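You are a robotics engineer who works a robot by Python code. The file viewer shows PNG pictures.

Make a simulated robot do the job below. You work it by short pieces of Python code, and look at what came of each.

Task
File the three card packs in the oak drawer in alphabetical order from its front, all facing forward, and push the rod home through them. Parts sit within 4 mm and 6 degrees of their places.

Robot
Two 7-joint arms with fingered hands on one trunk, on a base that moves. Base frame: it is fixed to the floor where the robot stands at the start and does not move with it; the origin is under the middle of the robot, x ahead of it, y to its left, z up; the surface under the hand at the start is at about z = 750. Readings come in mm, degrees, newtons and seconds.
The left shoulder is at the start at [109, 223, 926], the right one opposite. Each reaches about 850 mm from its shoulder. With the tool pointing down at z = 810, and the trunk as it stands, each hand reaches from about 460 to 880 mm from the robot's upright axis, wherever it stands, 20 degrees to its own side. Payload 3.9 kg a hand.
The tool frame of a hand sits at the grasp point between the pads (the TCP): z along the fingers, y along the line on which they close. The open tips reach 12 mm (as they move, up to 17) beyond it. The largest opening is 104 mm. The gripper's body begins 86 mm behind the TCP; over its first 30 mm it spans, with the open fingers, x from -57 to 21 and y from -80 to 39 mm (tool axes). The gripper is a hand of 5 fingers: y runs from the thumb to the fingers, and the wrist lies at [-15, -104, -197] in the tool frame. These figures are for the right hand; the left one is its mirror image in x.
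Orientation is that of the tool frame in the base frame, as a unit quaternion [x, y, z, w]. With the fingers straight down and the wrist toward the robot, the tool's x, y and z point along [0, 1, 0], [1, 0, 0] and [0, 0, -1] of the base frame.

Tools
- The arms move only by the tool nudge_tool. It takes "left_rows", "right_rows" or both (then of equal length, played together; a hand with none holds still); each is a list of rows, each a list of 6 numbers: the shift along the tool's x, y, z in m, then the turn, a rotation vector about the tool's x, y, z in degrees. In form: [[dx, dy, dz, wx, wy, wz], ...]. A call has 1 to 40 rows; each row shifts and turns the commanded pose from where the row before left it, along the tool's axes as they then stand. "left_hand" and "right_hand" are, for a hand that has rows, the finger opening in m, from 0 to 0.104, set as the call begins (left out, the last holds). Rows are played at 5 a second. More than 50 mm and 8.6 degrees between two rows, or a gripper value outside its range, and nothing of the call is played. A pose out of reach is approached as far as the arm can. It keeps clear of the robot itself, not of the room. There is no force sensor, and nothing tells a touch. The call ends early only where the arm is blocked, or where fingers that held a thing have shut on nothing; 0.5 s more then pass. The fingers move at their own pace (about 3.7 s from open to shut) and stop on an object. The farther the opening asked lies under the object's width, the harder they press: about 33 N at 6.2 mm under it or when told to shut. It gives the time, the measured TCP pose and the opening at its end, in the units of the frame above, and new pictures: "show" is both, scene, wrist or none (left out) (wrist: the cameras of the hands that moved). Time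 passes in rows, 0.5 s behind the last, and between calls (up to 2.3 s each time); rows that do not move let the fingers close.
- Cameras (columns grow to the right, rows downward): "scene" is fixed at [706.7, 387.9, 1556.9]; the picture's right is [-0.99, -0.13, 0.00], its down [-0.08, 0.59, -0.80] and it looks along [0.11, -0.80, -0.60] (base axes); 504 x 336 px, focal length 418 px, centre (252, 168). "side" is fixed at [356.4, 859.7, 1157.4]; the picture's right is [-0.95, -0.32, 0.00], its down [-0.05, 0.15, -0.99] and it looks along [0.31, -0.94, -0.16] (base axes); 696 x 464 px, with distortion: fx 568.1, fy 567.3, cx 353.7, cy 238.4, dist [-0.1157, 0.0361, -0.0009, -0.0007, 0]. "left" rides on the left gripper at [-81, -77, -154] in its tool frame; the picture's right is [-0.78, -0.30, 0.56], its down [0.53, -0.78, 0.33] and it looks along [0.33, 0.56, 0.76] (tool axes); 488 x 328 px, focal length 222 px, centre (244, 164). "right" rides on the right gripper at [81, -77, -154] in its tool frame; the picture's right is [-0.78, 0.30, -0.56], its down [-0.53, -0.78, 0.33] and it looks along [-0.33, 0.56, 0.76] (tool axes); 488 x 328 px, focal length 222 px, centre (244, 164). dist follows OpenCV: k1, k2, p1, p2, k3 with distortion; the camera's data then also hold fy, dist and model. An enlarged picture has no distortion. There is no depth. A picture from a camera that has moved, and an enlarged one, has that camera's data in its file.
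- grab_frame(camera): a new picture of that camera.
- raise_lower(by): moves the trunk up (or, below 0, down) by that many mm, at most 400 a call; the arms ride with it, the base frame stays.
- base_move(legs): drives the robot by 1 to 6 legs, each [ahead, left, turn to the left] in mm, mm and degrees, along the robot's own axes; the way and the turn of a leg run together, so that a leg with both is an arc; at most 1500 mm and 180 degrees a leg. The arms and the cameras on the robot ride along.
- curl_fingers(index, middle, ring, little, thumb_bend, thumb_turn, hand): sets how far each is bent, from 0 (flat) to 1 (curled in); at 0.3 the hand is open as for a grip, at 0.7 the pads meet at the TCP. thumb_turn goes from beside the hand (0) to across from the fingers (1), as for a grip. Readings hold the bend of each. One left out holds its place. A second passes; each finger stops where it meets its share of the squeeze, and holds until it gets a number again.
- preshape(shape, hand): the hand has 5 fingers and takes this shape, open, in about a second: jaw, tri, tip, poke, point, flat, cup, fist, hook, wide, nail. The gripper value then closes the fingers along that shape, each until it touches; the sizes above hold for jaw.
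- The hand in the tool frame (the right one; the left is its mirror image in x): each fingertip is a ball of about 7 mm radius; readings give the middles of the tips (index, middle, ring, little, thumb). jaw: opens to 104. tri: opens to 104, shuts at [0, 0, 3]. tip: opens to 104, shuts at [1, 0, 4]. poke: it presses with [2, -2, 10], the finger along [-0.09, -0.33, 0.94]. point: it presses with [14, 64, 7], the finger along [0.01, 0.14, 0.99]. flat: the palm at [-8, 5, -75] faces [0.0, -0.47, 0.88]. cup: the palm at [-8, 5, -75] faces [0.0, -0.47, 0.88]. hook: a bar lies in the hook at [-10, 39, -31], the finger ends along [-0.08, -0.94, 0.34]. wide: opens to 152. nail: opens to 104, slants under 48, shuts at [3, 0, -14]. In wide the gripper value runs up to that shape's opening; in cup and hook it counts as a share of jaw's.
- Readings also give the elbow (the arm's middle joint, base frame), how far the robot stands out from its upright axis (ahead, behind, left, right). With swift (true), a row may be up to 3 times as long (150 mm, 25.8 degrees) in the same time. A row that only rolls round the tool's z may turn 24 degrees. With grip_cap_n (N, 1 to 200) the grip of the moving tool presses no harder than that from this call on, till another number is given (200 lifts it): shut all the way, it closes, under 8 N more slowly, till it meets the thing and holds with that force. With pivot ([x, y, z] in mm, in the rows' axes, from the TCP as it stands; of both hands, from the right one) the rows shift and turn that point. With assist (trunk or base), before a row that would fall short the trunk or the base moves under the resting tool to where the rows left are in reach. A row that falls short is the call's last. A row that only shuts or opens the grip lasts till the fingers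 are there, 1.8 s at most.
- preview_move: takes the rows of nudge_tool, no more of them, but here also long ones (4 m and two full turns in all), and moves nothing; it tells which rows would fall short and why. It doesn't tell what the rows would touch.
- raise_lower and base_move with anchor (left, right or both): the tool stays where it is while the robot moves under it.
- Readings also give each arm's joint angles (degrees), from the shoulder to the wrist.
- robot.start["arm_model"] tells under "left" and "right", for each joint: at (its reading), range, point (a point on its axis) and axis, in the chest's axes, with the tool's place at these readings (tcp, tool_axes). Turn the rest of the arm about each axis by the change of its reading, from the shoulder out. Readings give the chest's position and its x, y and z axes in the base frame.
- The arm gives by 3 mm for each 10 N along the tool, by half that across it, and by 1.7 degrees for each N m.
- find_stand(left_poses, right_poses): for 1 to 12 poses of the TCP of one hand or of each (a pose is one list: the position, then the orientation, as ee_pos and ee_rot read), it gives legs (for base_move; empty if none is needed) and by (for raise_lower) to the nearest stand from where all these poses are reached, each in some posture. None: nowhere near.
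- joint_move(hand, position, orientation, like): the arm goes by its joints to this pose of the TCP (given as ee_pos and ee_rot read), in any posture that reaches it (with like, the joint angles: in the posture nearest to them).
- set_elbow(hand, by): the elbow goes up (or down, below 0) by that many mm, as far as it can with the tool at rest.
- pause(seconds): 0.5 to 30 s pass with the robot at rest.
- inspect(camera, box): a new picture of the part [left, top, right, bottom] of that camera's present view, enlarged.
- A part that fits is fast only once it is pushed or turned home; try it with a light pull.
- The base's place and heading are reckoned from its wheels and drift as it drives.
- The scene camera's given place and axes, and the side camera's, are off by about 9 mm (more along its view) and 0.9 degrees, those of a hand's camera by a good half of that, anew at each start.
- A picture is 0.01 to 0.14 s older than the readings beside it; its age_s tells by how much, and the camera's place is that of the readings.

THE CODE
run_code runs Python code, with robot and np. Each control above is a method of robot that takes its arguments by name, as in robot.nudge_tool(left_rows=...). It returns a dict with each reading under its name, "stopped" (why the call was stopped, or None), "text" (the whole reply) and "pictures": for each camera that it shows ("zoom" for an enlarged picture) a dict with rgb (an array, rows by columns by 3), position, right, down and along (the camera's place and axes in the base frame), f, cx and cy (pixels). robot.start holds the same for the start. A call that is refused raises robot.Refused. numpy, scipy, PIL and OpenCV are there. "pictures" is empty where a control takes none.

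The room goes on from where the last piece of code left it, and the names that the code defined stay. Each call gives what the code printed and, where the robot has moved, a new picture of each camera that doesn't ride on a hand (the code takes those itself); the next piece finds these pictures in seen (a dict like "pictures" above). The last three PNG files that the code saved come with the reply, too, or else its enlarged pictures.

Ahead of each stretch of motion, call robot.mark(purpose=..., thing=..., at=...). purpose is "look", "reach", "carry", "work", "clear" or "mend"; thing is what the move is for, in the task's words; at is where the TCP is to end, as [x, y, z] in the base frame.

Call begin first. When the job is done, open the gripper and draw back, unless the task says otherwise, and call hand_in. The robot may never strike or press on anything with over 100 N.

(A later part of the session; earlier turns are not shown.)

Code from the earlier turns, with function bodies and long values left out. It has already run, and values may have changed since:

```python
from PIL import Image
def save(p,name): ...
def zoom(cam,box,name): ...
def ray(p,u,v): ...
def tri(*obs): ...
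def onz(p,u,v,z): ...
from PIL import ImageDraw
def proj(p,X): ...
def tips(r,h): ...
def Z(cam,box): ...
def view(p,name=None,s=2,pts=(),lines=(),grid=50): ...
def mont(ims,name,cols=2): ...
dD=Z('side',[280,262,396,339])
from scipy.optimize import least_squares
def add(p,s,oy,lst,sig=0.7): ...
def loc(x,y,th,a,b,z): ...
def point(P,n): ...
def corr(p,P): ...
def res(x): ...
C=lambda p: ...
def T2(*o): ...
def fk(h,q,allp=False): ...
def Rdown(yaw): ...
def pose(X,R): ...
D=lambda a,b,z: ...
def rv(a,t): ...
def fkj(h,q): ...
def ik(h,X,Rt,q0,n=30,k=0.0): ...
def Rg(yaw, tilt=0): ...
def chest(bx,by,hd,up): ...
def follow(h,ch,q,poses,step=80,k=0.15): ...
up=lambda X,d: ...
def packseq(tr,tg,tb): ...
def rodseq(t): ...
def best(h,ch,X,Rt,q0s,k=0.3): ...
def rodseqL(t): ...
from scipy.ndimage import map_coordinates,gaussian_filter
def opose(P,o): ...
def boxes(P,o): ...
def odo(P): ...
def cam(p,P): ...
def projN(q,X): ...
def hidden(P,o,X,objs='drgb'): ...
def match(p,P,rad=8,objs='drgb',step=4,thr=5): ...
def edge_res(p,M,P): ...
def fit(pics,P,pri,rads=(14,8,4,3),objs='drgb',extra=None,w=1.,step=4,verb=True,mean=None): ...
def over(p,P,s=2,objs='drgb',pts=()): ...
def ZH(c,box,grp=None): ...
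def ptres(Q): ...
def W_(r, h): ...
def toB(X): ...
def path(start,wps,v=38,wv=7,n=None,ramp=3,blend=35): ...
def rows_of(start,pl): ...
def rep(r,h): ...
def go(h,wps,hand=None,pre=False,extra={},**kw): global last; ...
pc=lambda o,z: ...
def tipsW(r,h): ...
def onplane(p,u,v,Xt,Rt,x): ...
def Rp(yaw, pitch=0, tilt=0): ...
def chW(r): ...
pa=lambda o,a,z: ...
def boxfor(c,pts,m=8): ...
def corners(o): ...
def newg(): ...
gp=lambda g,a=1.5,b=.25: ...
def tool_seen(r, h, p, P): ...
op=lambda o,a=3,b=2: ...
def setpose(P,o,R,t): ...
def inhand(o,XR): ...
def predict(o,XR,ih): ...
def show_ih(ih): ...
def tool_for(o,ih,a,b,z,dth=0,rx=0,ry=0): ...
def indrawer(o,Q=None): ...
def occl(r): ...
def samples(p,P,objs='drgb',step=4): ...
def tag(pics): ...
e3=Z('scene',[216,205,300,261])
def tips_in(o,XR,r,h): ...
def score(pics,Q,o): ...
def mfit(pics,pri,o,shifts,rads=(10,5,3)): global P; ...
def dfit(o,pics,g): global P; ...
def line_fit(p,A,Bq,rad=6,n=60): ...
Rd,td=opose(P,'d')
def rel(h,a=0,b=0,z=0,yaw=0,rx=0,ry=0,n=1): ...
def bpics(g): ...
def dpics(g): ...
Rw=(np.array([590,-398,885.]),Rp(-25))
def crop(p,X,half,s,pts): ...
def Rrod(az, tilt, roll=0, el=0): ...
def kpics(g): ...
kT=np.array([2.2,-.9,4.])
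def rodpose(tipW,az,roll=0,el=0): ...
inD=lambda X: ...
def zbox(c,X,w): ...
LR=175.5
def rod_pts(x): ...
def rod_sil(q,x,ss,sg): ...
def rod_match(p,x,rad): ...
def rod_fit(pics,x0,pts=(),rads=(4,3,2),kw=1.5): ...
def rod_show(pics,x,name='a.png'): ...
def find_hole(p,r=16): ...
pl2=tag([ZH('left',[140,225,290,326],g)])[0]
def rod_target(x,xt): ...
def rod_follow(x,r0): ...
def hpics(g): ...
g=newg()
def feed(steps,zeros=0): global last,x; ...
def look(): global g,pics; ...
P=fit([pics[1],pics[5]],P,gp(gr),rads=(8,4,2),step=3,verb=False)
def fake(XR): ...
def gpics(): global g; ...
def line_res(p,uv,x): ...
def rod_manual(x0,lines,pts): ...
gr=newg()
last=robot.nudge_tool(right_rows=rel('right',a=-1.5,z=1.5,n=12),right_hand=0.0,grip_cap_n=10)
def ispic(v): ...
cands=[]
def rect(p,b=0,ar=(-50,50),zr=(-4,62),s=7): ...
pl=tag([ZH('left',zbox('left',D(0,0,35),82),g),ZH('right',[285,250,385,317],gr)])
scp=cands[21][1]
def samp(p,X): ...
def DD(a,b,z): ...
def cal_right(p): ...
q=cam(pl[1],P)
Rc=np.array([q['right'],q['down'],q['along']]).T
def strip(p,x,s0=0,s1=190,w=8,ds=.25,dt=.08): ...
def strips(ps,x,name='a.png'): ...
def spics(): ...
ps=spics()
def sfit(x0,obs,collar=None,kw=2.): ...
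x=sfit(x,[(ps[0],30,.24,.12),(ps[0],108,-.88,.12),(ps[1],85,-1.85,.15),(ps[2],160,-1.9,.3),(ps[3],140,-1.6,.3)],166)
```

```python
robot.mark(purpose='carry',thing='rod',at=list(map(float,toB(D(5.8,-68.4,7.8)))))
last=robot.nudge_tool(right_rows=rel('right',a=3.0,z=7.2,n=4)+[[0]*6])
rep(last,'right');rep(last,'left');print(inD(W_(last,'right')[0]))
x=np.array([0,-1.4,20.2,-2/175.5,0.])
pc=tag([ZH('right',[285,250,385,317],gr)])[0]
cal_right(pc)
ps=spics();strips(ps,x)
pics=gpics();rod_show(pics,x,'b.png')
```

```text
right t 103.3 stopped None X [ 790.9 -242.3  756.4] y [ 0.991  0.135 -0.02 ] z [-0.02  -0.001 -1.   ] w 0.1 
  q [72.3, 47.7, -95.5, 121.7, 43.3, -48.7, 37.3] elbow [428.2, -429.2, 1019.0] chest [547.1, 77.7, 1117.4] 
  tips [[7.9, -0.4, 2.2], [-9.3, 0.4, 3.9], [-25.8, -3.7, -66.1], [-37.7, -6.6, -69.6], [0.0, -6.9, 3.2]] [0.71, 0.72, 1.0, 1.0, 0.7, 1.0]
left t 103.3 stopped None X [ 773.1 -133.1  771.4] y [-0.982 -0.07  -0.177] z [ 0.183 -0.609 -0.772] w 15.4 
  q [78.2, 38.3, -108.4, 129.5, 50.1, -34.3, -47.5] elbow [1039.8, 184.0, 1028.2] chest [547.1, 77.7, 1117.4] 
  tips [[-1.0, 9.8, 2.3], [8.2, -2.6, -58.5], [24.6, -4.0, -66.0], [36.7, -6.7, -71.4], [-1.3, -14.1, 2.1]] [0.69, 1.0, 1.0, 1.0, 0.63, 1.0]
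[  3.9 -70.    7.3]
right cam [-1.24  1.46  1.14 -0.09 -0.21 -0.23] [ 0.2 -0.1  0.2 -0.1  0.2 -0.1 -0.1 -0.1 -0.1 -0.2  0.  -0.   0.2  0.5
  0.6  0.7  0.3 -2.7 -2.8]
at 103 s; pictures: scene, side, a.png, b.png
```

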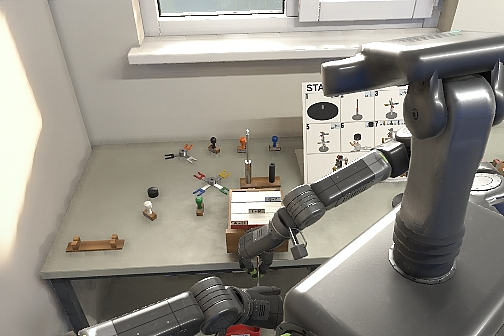

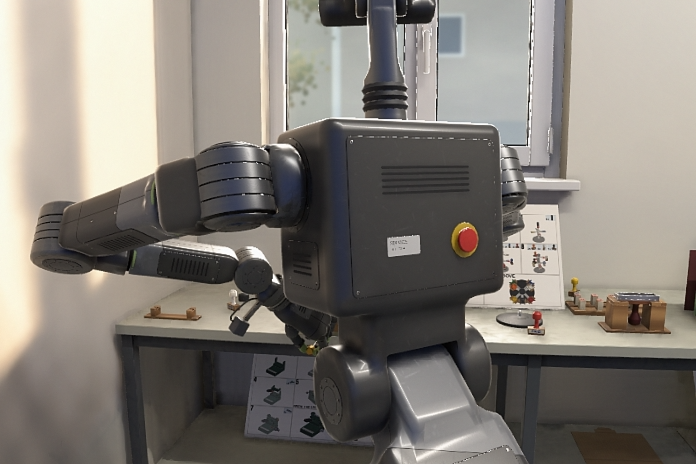

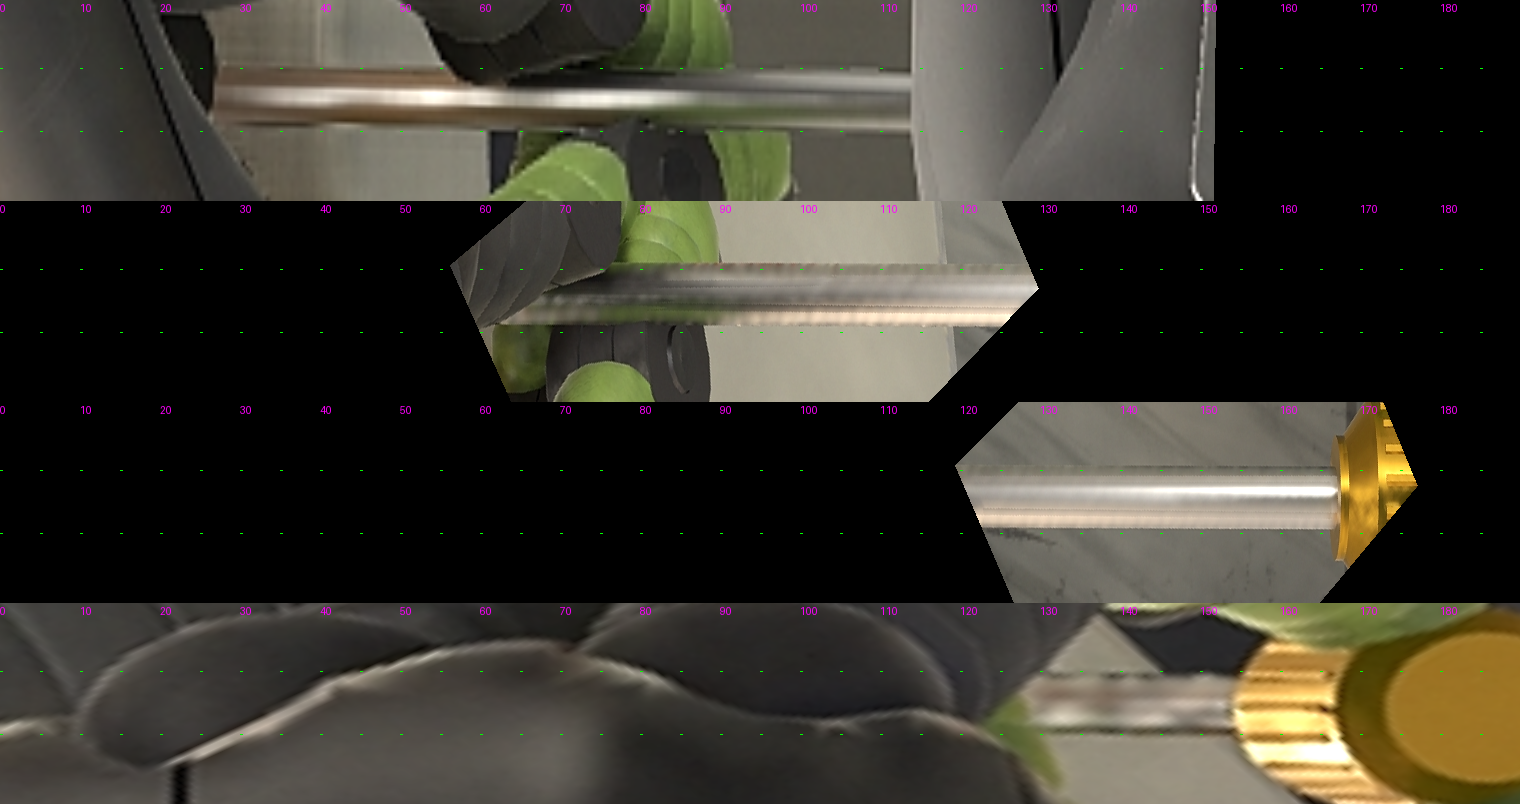

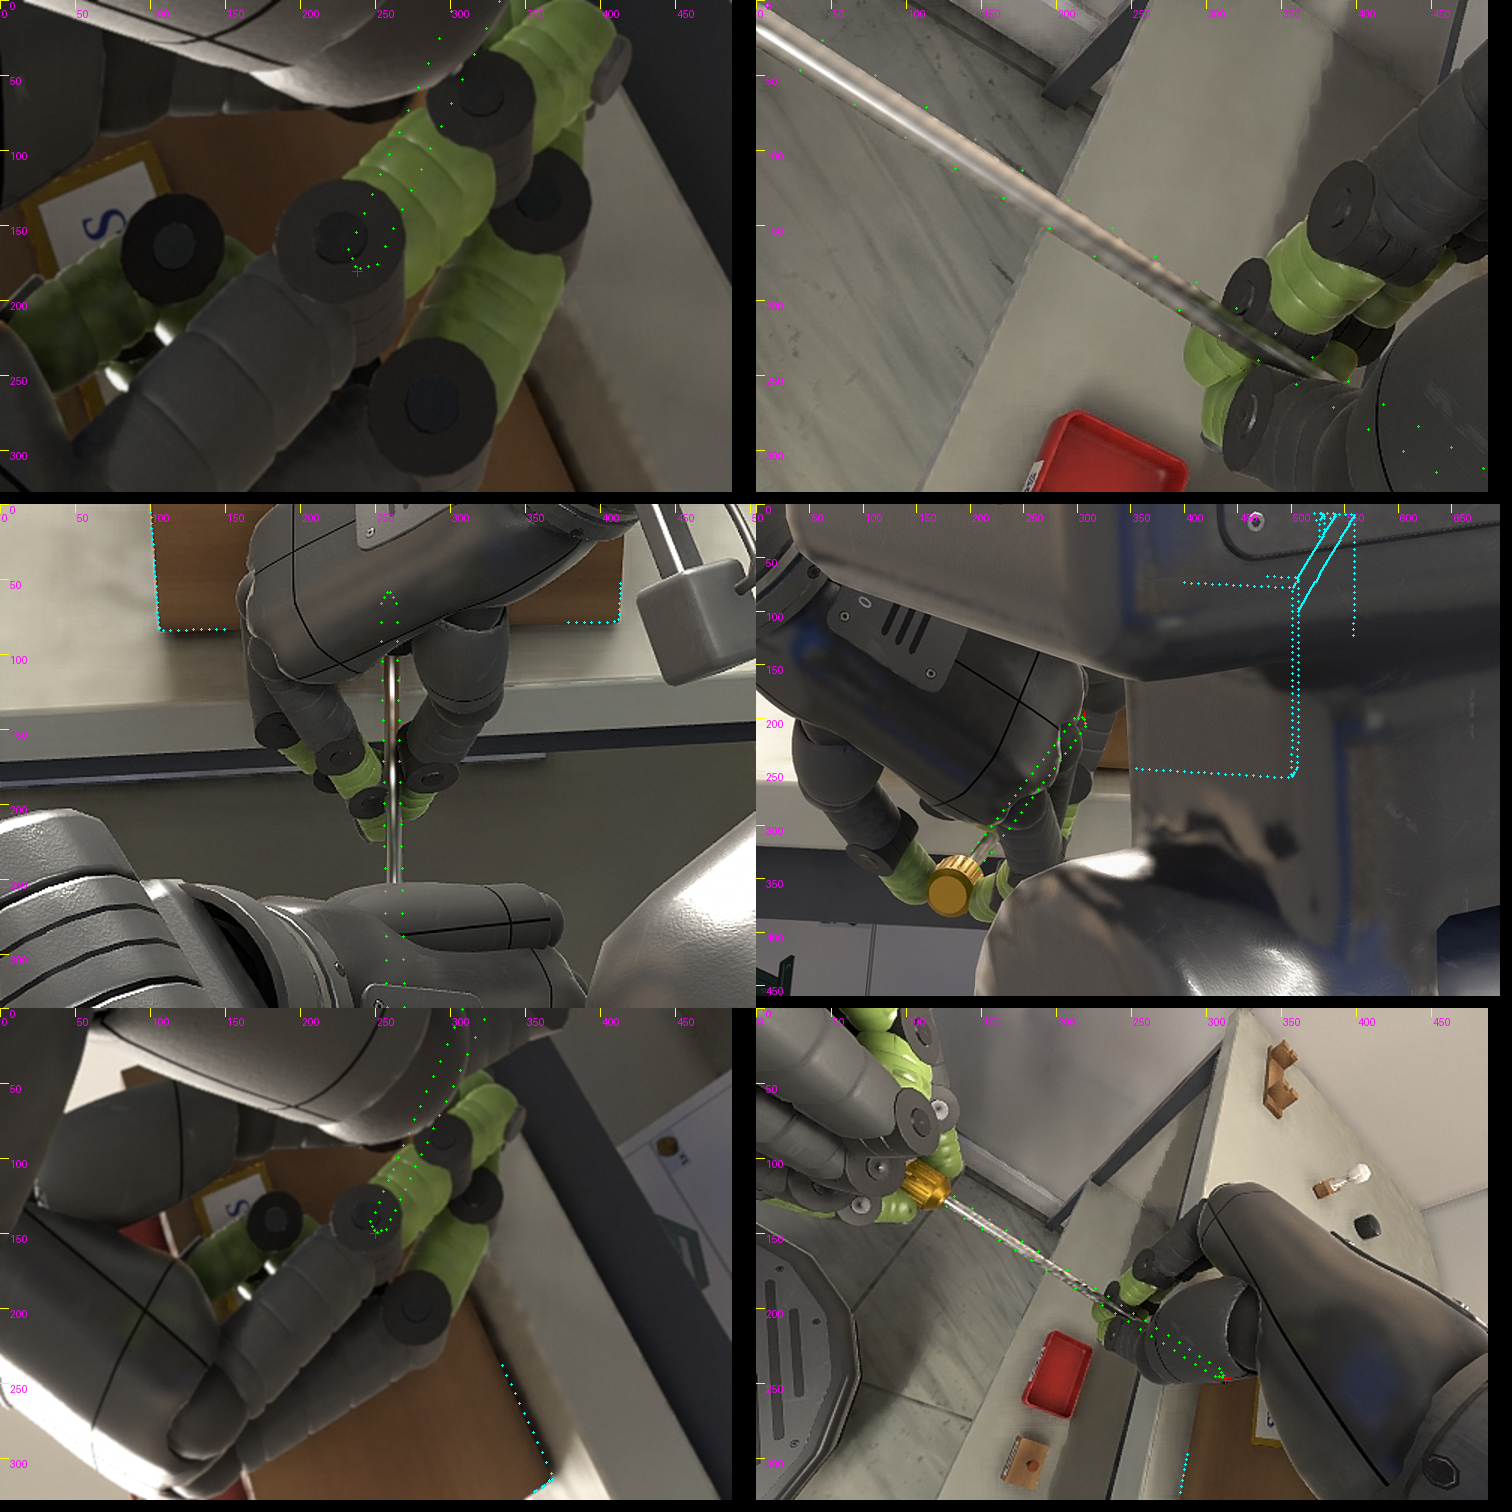

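```python
x=sfit(x,[(ps[0],35,-.32,.12),(ps[0],108,0,.12),(ps[1],85,-.56,.15),(ps[2],160,-.36,.3),(ps[3],140,0,.3)],165.6)
Xl=W_(last,'left')[0]
robot.mark(purpose='work',thing='rod',at=list(map(float,toB(Xl+Rd@[-2,-166.5,0]))))
feed([(-.2,1.2,-.2),(-.4,2.6,-.4),(-.5,4,-.5),(-.5,5.5,-.5),(-.5,7,-.5)],zeros=1)
rep(last,'right');print(inD(W_(last,'right')[0]))
pc=tag([ZH('right',[285,250,385,317],gr)])[0]
cal_right(pc)
x[0]=0;x[2]=20.2;x[3]=-1.5/175;x[4]=0
ps=spics();strips(ps,x)
pics=gpics();rod_show(pics,x,'b.png')
```

```text
tip [-0.44 -1.79 18.64] ± [0.18 0.3  0.97] deg [-0.87 -0.42] knob [   2.2 -177.3   19.9] read [   2.1 -176.4   20.8] at bridge [  0.6 -68.   19.1] right TCP [  3.9 -70.    7.3] [ 0.1 -0.3  0.2  1.  -0.9 -0.   0.5 -0.4  0.1]
left t 104.9 stopped None X [ 774.1 -139.4  771.5] y [-0.982 -0.07  -0.176] z [ 0.182 -0.61  -0.771] w 15.4 
  q [78.7, 37.3, -108.2, 128.3, 51.3, -34.0, -47.9] elbow [1042.2, 177.6, 1030.8] chest [547.1, 77.7, 1117.4] 
  tips [[-1.0, 9.8, 2.3], [8.2, -2.6, -58.5], [24.6, -4.0, -66.0], [36.7, -6.7, -71.4], [-1.3, -14.1, 2.1]] [0.69, 1.0, 1.0, 1.0, 0.63, 1.0]
expected [-0.447  4.576 18.944 -0.016 -0.006]
right t 104.9 stopped None X [ 790.8 -242.4  756. ] y [ 0.991  0.135 -0.02 ] z [-0.02  -0.001 -1.   ] w 0.1 
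  q [72.2, 47.7, -95.5, 121.7, 43.4, -48.6, 37.3] elbow [428.2, -429.2, 1019.0] chest [547.1, 77.7, 1117.4] 
  tips [[7.9, -0.4, 2.2], [-9.3, 0.4, 3.9], [-25.8, -3.7, -66.1], [-37.7, -6.6, -69.6], [-0.2, -6.5, 3.2]] [0.7, 0.72, 1.0, 1.0, 0.7, 1.0]
[  3.8 -69.9   6.9]
right cam [-1.25  1.43  1.16 -0.1  -0.23 -0.26] [ 0.   0.   0.1  0.1 -0.  -0.  -0.  -0.  -0.1 -0.1 -0.1  0.2  0.2  0.7
  0.2  0.6  0.6 -2.6 -2.6]
at 105 s; pictures: scene, side, a.png, b.png
```

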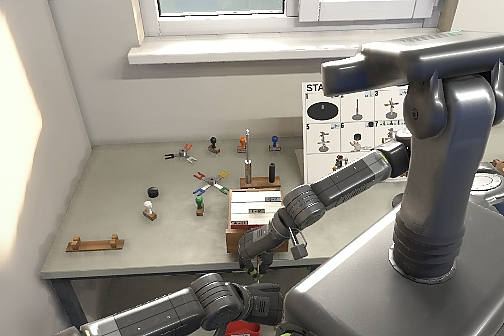

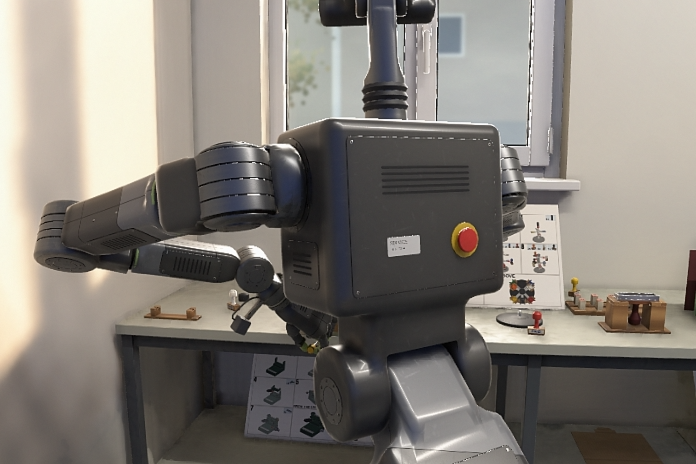

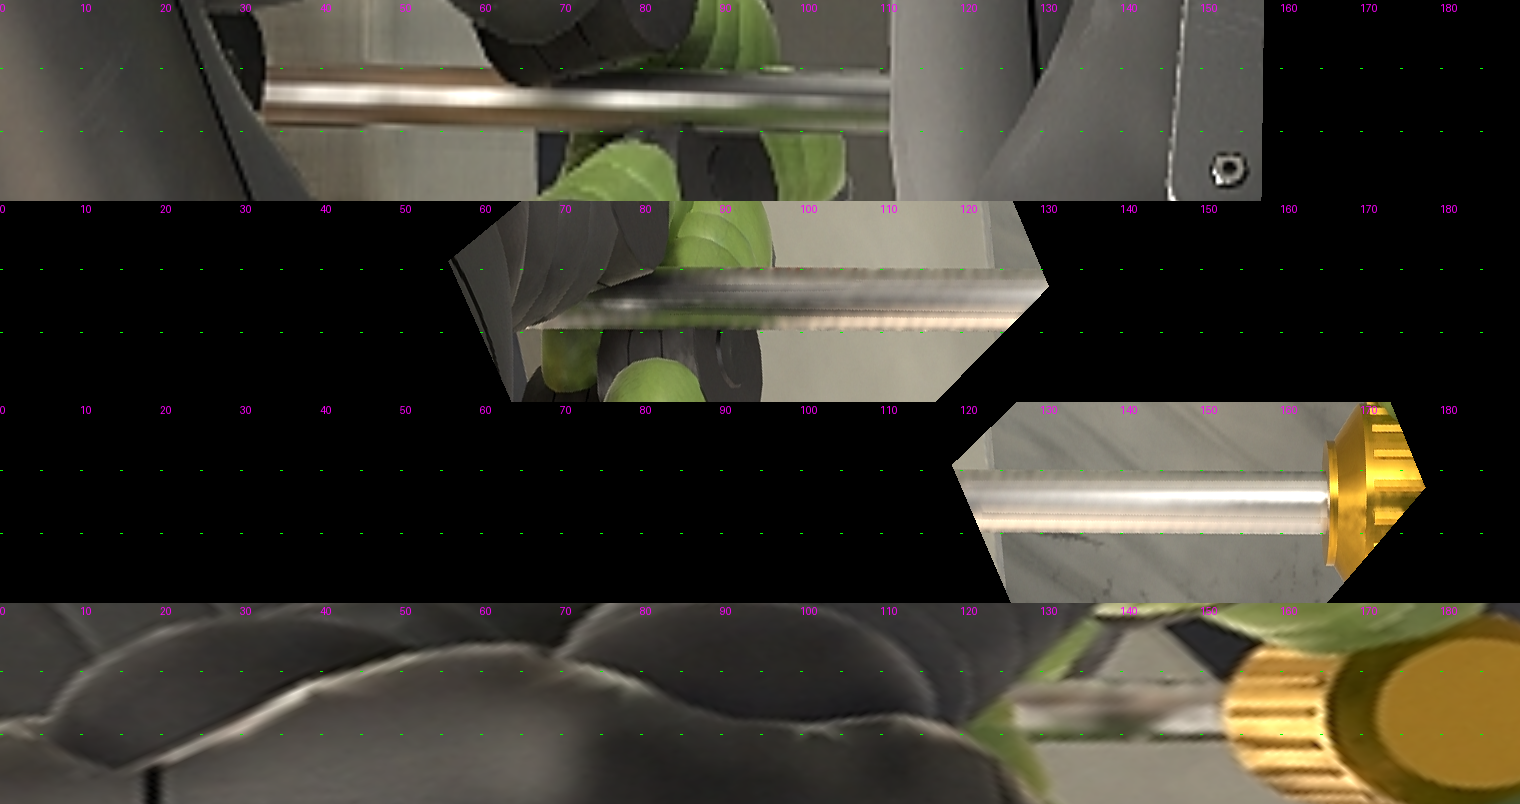

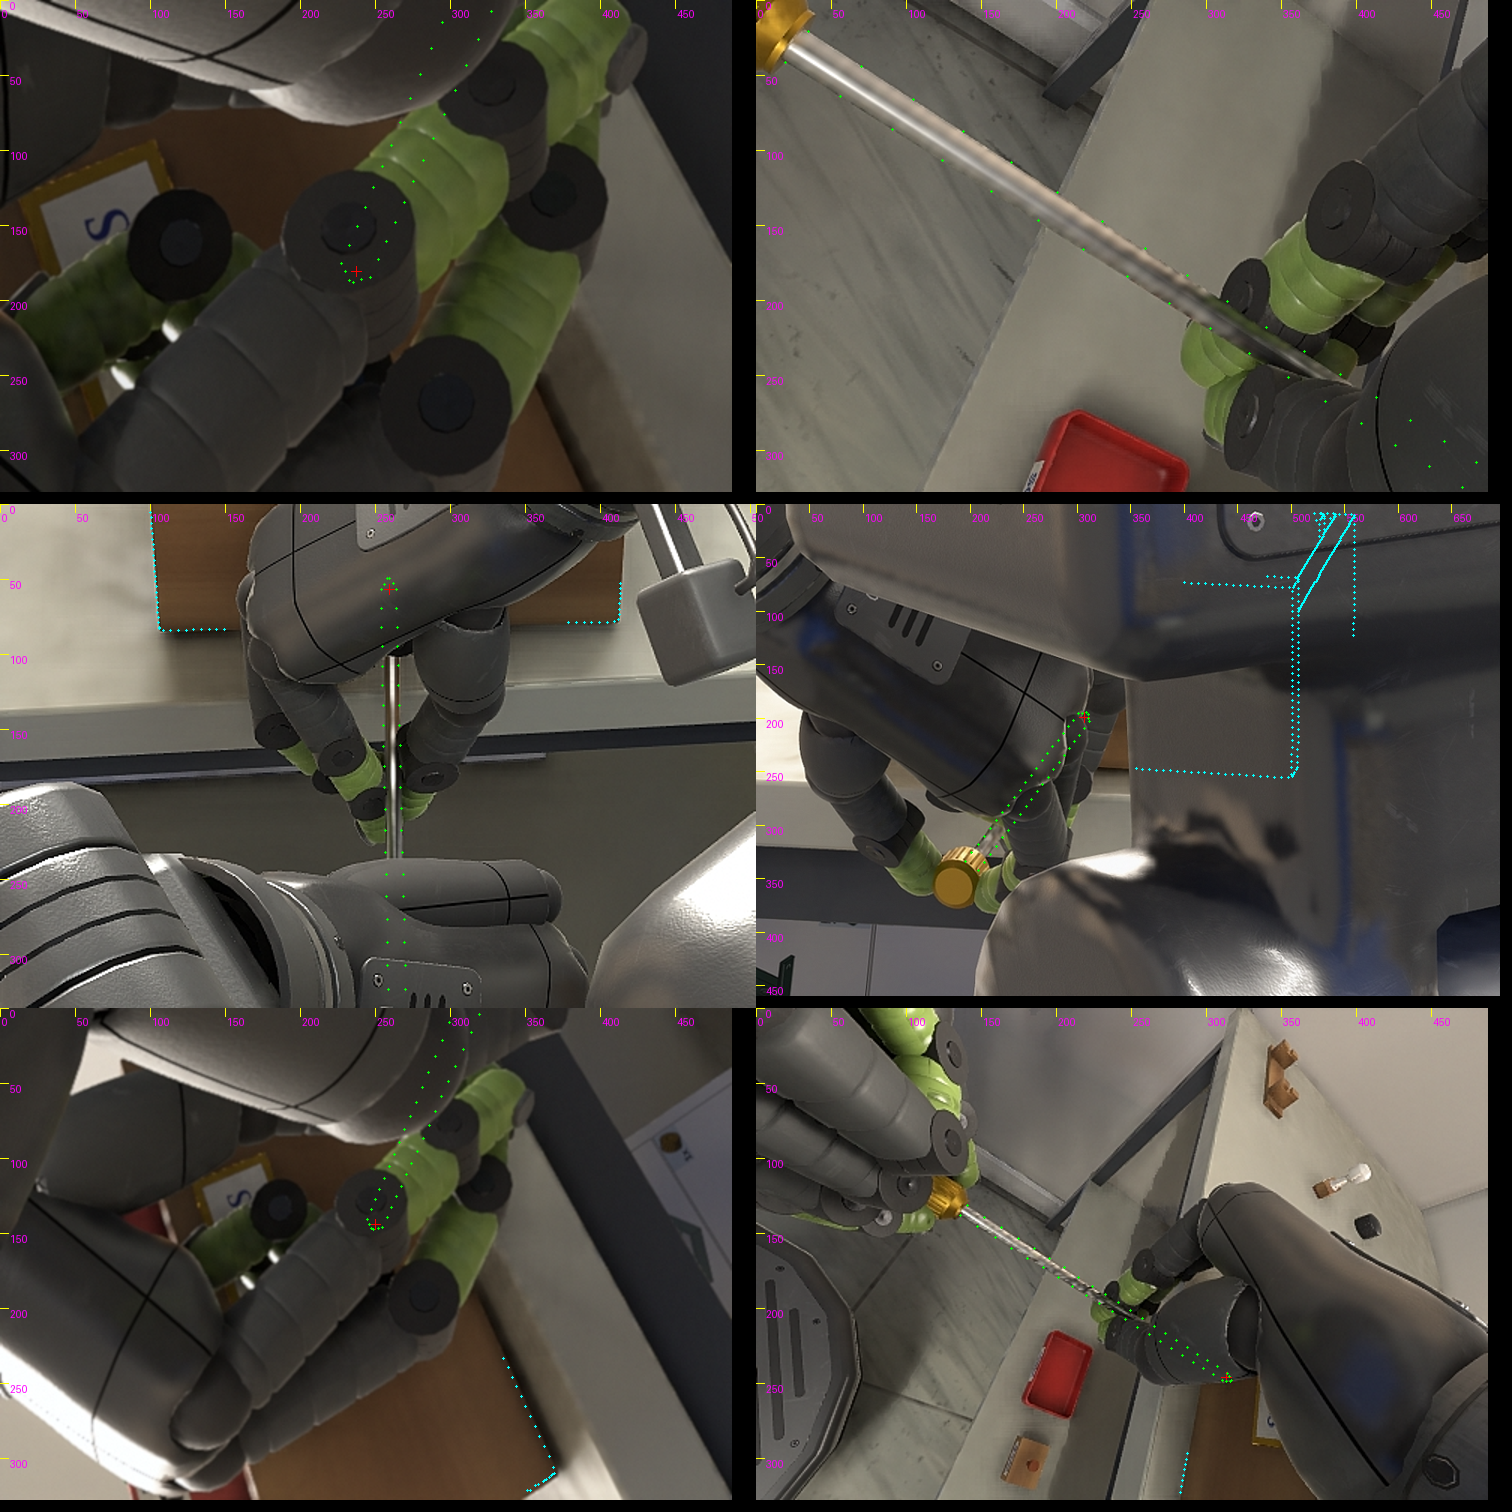

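```python
x[1]=5.4
feed([(-.1,2,0),(-.2,5,0),(-.3,8.5,0),(-.4,12,0),(-.5,14.5,0)],zeros=1)
rep(last,'right');print(inD(W_(last,'right')[0]))
pc=tag([ZH('right',[285,250,385,317],gr)])[0]
cal_right(pc)
x[3]=-2/160;x[4]=0;x[0]=x[3]*x[1];x[2]=20.2
ps=spics();strips(ps,x)
pics=gpics();rod_show(pics,x,'b.png')
Rw2=(D(-175,-30,110),Rp(-20))
Xr,Rr=W_(last,'right')
go('right',[(Xr+[0,0,45],Rr),(D(-60,-62,90),Rp(0)),Rw2],pre=True)
```

```text
left t 106.3 stopped None X [ 774.8 -154.9  772.9] y [-0.982 -0.069 -0.175] z [ 0.181 -0.609 -0.772] w 15.4 
  q [79.6, 35.1, -108.0, 125.9, 53.3, -33.5, -48.6] elbow [1039.8, 165.1, 1031.2] chest [547.2, 77.5, 1117.4] 
  tips [[-1.0, 9.8, 2.3], [8.2, -2.6, -58.5], [24.6, -4.0, -66.0], [36.7, -6.7, -71.4], [-1.3, -14.1, 2.1]] [0.69, 1.0, 1.0, 1.0, 0.63, 1.0]
expected [-1.515 20.836 21.334 -0.009 -0.001]
right t 106.3 stopped None X [ 791.5 -242.9  754.7] y [ 0.991  0.135 -0.02 ] z [-0.02  -0.001 -1.   ] w 0.1 
  q [72.2, 47.7, -95.6, 121.6, 43.4, -48.6, 37.2] elbow [428.2, -429.2, 1019.0] chest [547.2, 77.5, 1117.4] 
  tips [[8.7, -0.4, 3.8], [-9.3, 0.4, 3.9], [-25.8, -3.7, -66.1], [-37.7, -6.6, -69.6], [-0.2, -6.5, 3.2]] [0.7, 0.72, 1.0, 1.0, 0.7, 1.0]
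[  4.4 -69.4   5.6]
right cam [-0.96  0.25 -0.08 -0.04 -0.2  -0.16] [ 0.1 -0.1  0.1 -0.1 -0.  -0.  -0.   0.  -0.1 -0.1 -0.3  0.2  0.3  0.3
  0.7  0.7  0.8 -2.6 -2.7]
10 right hand would fall short: row 7, 8, 9 (row 7: joint 4 at its end (1 is at the shoulder); short by 27.0 mm and 5.0 degrees; the last pose is in reach with the trunk moved by 100.0 mm; with assist the robot looks for a place from which the rows are in reach)
right fingertips at the last pose, as now bent (base frame): [[612.0, -301.0, 856.0], [606.0, -318.0, 856.0], [596.0, -332.0, 925.0], [590.0, -342.0, 929.0], [604.0, -307.0, 856.0]]
at 106 s; pictures: scene, side, a.png, b.png
```

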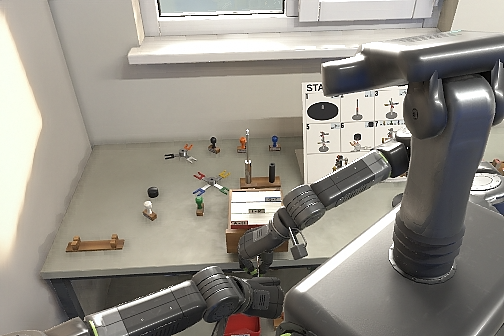

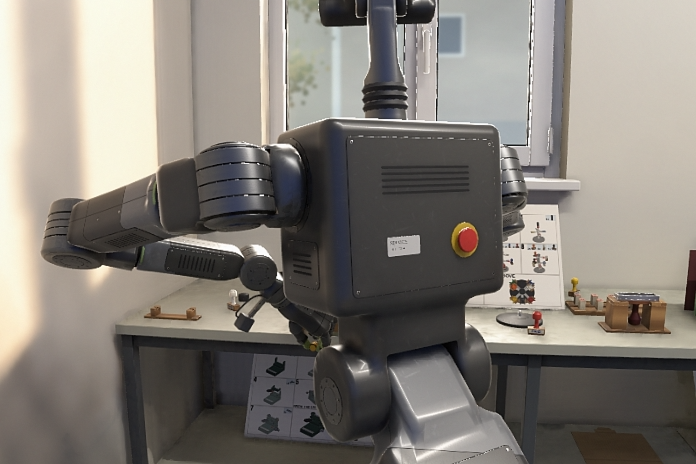

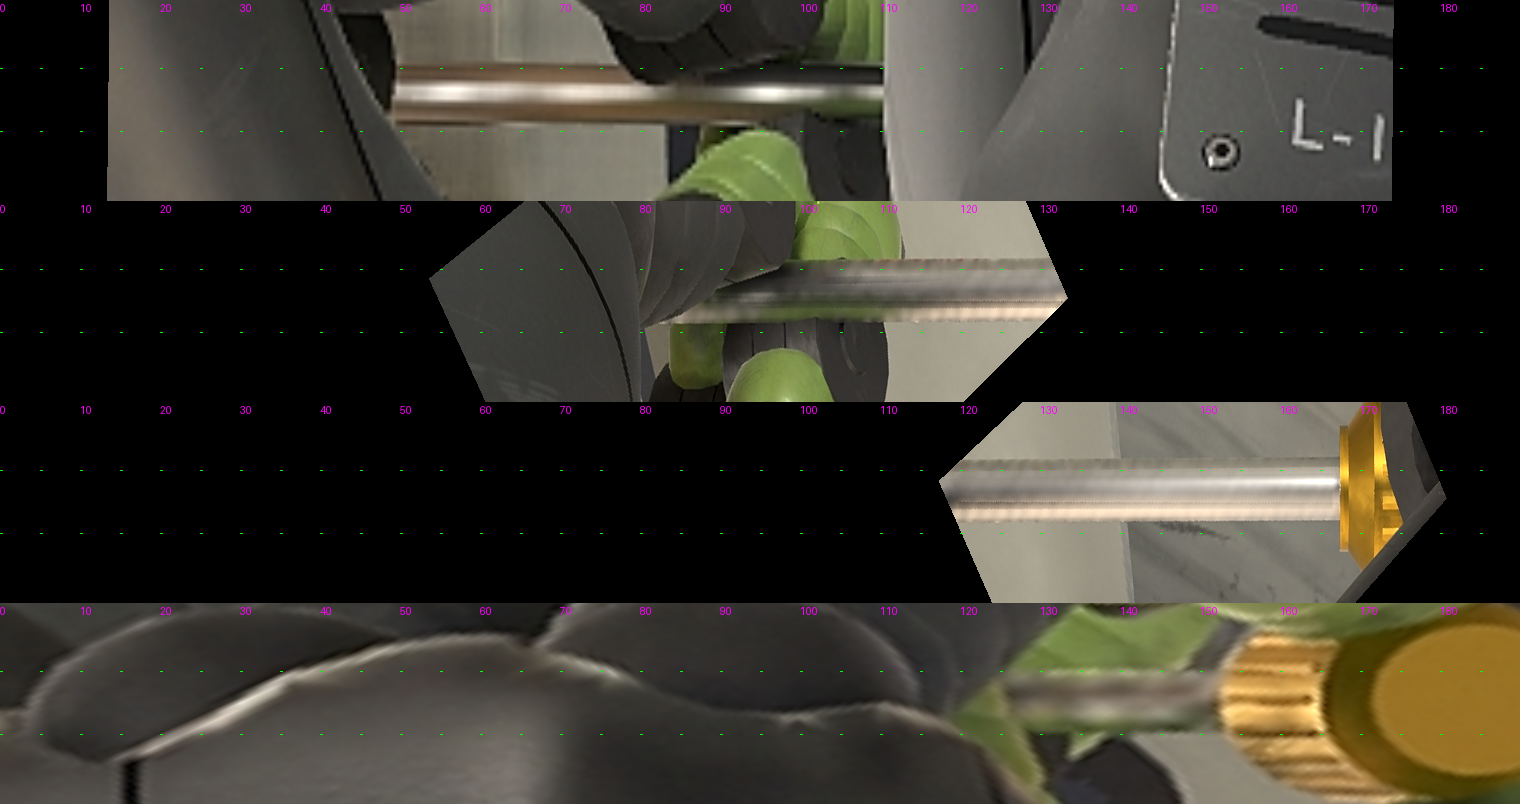

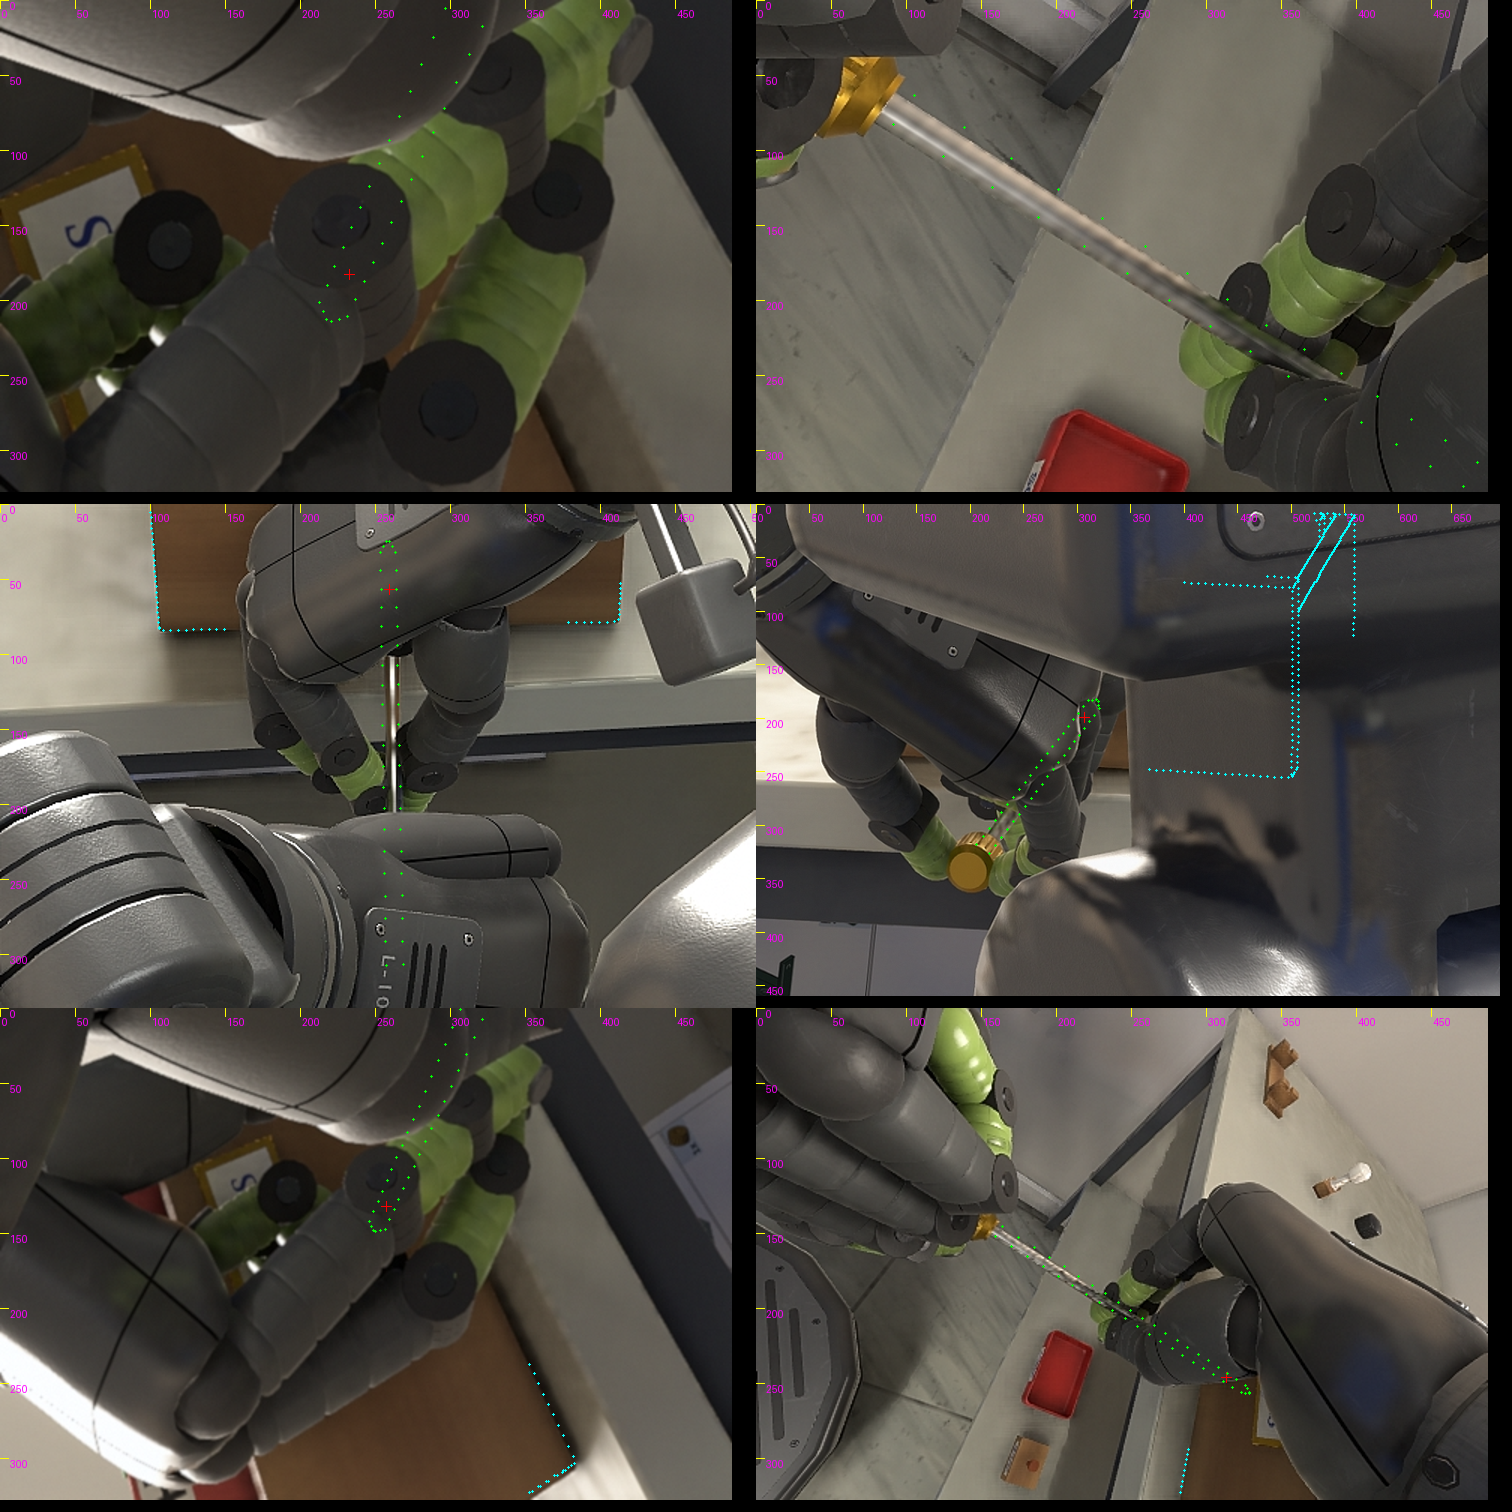

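```python
x=sfit(x,[(ps[0],55,-.5,.12),(ps[0],105,-.75,.2),(ps[1],105,-.8,.15),(ps[2],160,-1.05,.3),(ps[3],140,-.3,.3)],166.2)
st=W_(last,'right');Xr,Rr=st
rows=[[0]*6]+rows_of(st,path(st,[(Xr+[-2,0,45],Rr),(D(-40,-52,100),Rp(0)),Rw],v=32))
t=robot.preview_move(right_rows=rows)['text'];print(t)
if 'fall short' not in t:
    robot.mark(purpose='clear',thing='rod',at=list(map(float,toB(np.array(Rw[0],float)))))
    last=robot.nudge_tool(right_rows=rows,right_hand=0.026);rep(last,'right');rep(last,'left')
    gr=newg()
    pics=tag([ZH('left',zbox('left',D(0,-20,20),100),g),ZH('right',zbox('right',D(0,-60,20),140),gr),Z('scene',[206,226,306,293]),Z('side',[280,290,396,367]),Z('scene',[206,180,306,247]),ZH('right',[0,0,488,328],gr)])
    rod_show(pics,x)
```

```text
tip [-0.33 19.83 18.52] ± [0.29 0.3  1.41] deg [-0.28 -0.93] knob [   0.5 -155.6   21.4] read [   0.7 -154.6   22.2] at bridge [  0.1 -68.   19.9] right TCP [  4.4 -69.4   5.6] [ 0.2 -0.6  0.2  1.  -0.9 -0.2  0.5 -0.4  0.1]
every row is in reach
right fingertips at the last pose, as now bent (base frame): [[583.0, -393.0, 881.0], [575.0, -409.0, 881.0], [564.0, -422.0, 950.0], [557.0, -432.0, 954.0], [574.0, -398.0, 881.0]]
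right t 111.1 stopped None X [ 588.1 -398.4  886. ] y [ 0.906 -0.423  0.002] z [ 0.003  0.002 -1.   ] w 24.1 
  q [80.6, 100.1, -83.9, 138.4, 67.9, -48.7, 29.6] elbow [179.2, -328.3, 1125.0] chest [545.7, 77.1, 1116.5] 
  tips [[9.3, 19.8, 4.2], [-9.0, 19.9, 3.6], [-24.8, -6.9, -55.0], [-35.7, -8.5, -62.2], [-0.6, -21.4, 2.7]] [0.6, 0.6, 0.95, 0.96, 0.61, 1.0]
left t 111.1 stopped None X [ 774.5 -155.1  773. ] y [-0.982 -0.064 -0.177] z [ 0.179 -0.61  -0.772] w 15.5 
  q [79.9, 35.1, -108.3, 125.6, 54.0, -33.0, -49.3] elbow [1040.4, 165.0, 1032.8] chest [545.7, 77.1, 1116.5] 
  tips [[-1.0, 9.8, 2.3], [8.2, -2.6, -58.5], [24.6, -4.0, -66.0], [36.7, -6.7, -71.4], [-0.1, -13.9, 2.4]] [0.69, 1.0, 1.0, 1.0, 0.63, 1.0]
at 111 s; pictures: scene, side, a.png
```

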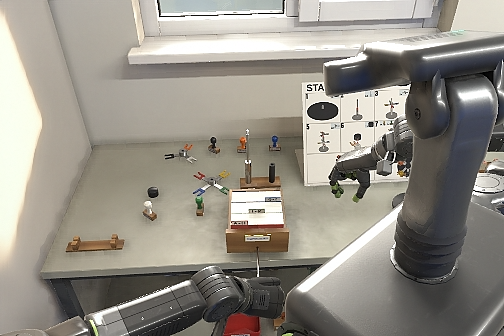

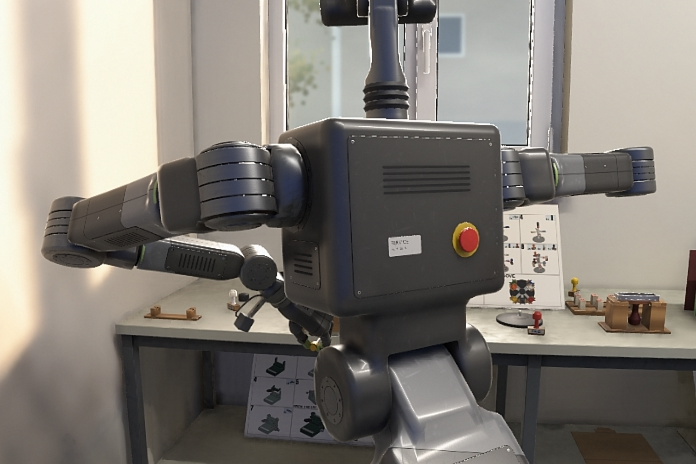

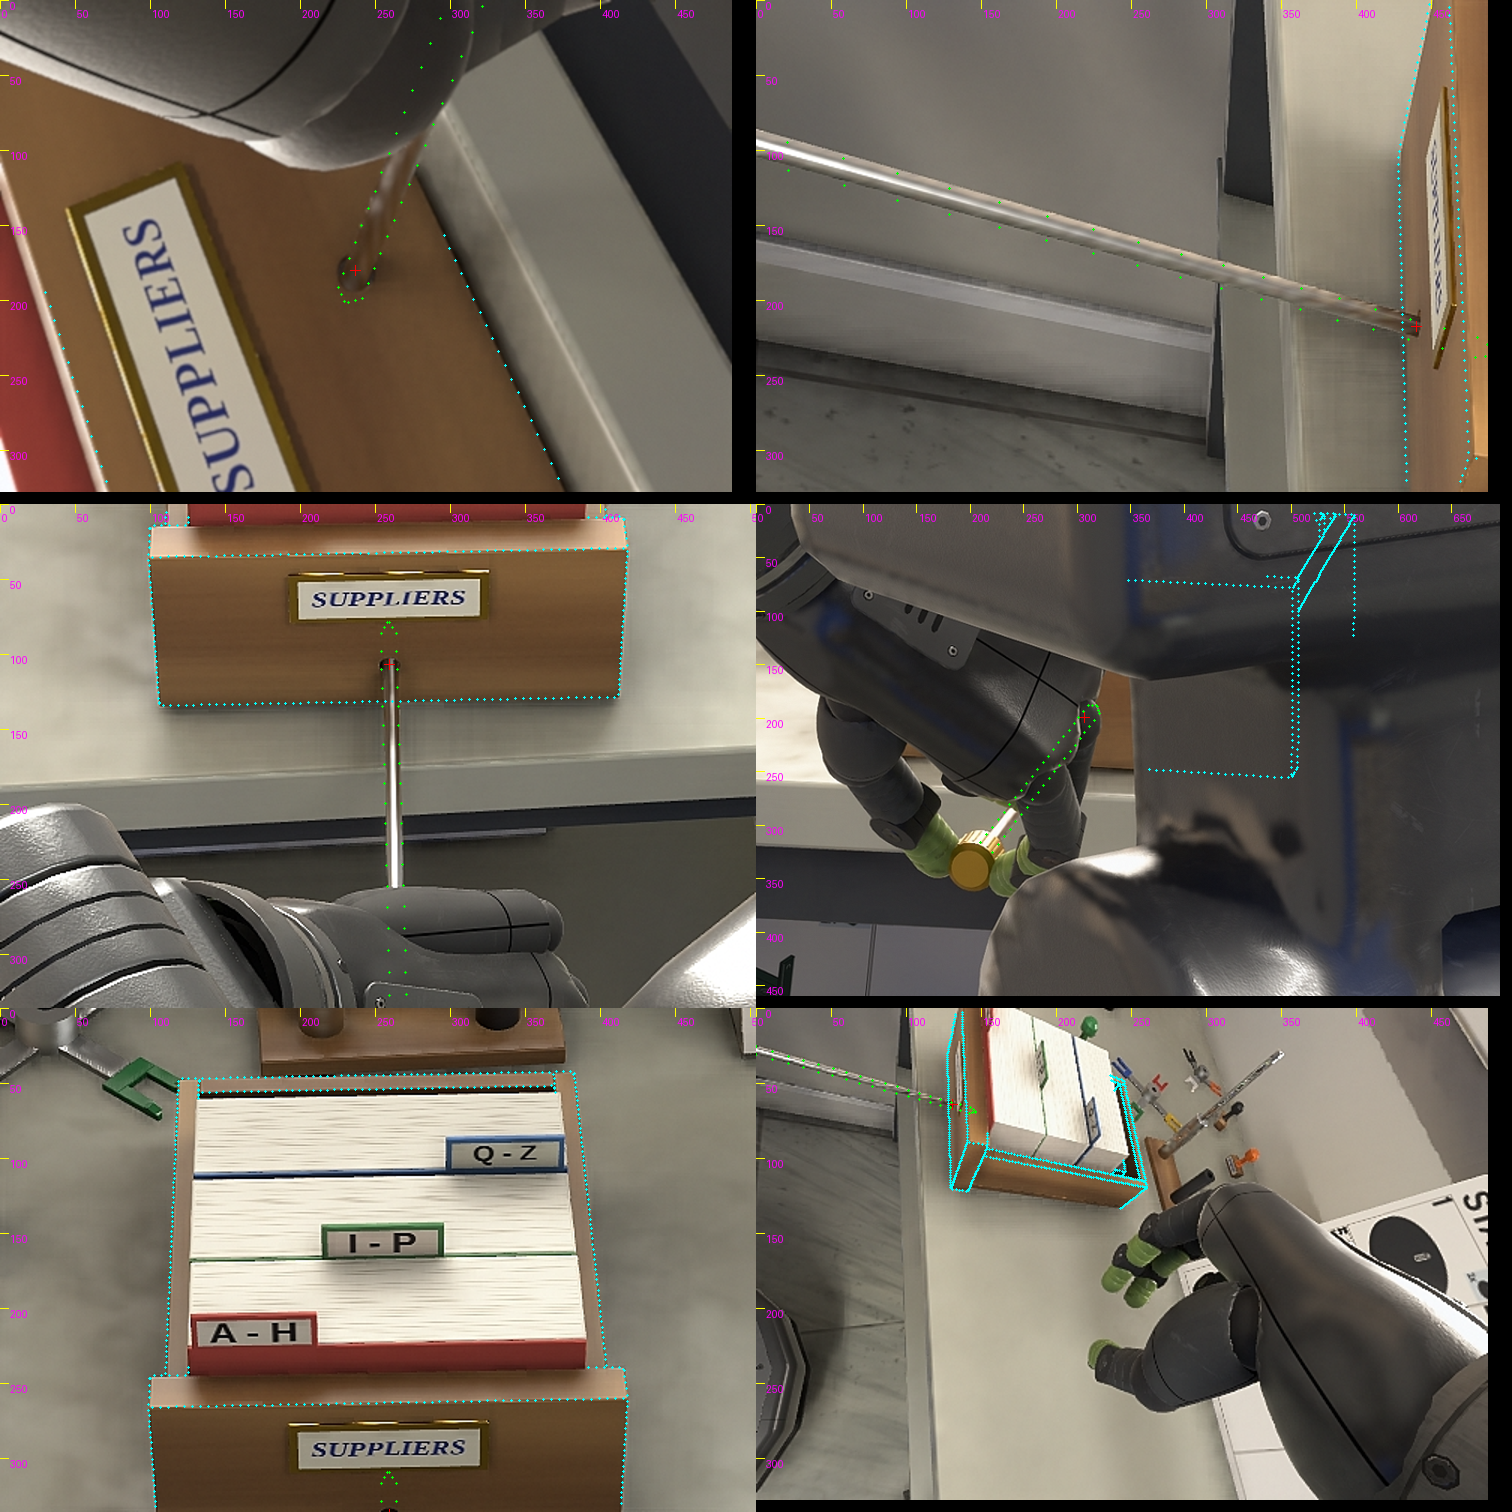

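```python
Xl=W_(last,'left')[0]
robot.mark(purpose='work',thing='rod',at=list(map(float,toB(Xl+Rd@[-.5,-145.3,-1.5]))))
bs=np.cumsum([2,4,6,7,7,7,7,7,7,7,5,3])
feed([(-.5*min(b/20,1),b,-1.5*min(b/20,1)) for b in bs])
def meas():
    global g,ps,pics
    g0=g;g=newg()
    for i in range(6):P[g+str(i)]=P[g0+str(i)]
    x[0]=0;x[2]=19.9;x[3]=0;x[4]=0
    ps=tag([Z('scene',[218,230,302,286]),ZH('right',zbox('right',D(0,-35,20),82),gr),ZH('left',zbox('left',D(0,-15,20),82),g),Z('side',[280,290,396,367])])
    strips(ps,x)
    pics=tag([ZH('left',zbox('left',D(0,-20,20),150),g),ZH('right',zbox('right',D(0,-45,20),140),gr),Z('scene',[196,185,316,265])])+[ps[3]]
    rod_show(pics,x,'b.png')
pr=tag([ZH('right',[110,0,290,140],gr)]);P=fit(pr,P,gp(gr,2,.3),rads=(8,4,3),objs='d')
meas()
```

```text
left t 114.2 stopped None X [ 783.6 -223.8  770.1] y [-0.982 -0.063 -0.177] z [ 0.178 -0.612 -0.77 ] w 15.5 
  q [84.8, 25.3, -109.5, 112.6, 66.3, -28.4, -55.5] elbow [1028.6, 108.1, 1051.7] chest [545.1, 77.0, 1115.1] 
  tips [[-1.0, 9.8, 2.3], [8.2, -2.6, -58.5], [24.6, -4.0, -66.0], [36.7, -6.7, -71.4], [-0.1, -13.9, 2.4]] [0.69, 1.0, 1.0, 1.0, 0.63, 1.0]
expected [-0.936 89.158 16.168 -0.007 -0.013]
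w46_0=-0.90±0.34, w46_1=-0.22±0.37, w46_2=0.04±0.23, w46_3=-0.14±0.06, w46_4=0.01±0.05, w46_5=-0.07±0.05
med px [(308, 0.29)]
at 114 s; pictures: scene, side, a.png, b.png
```

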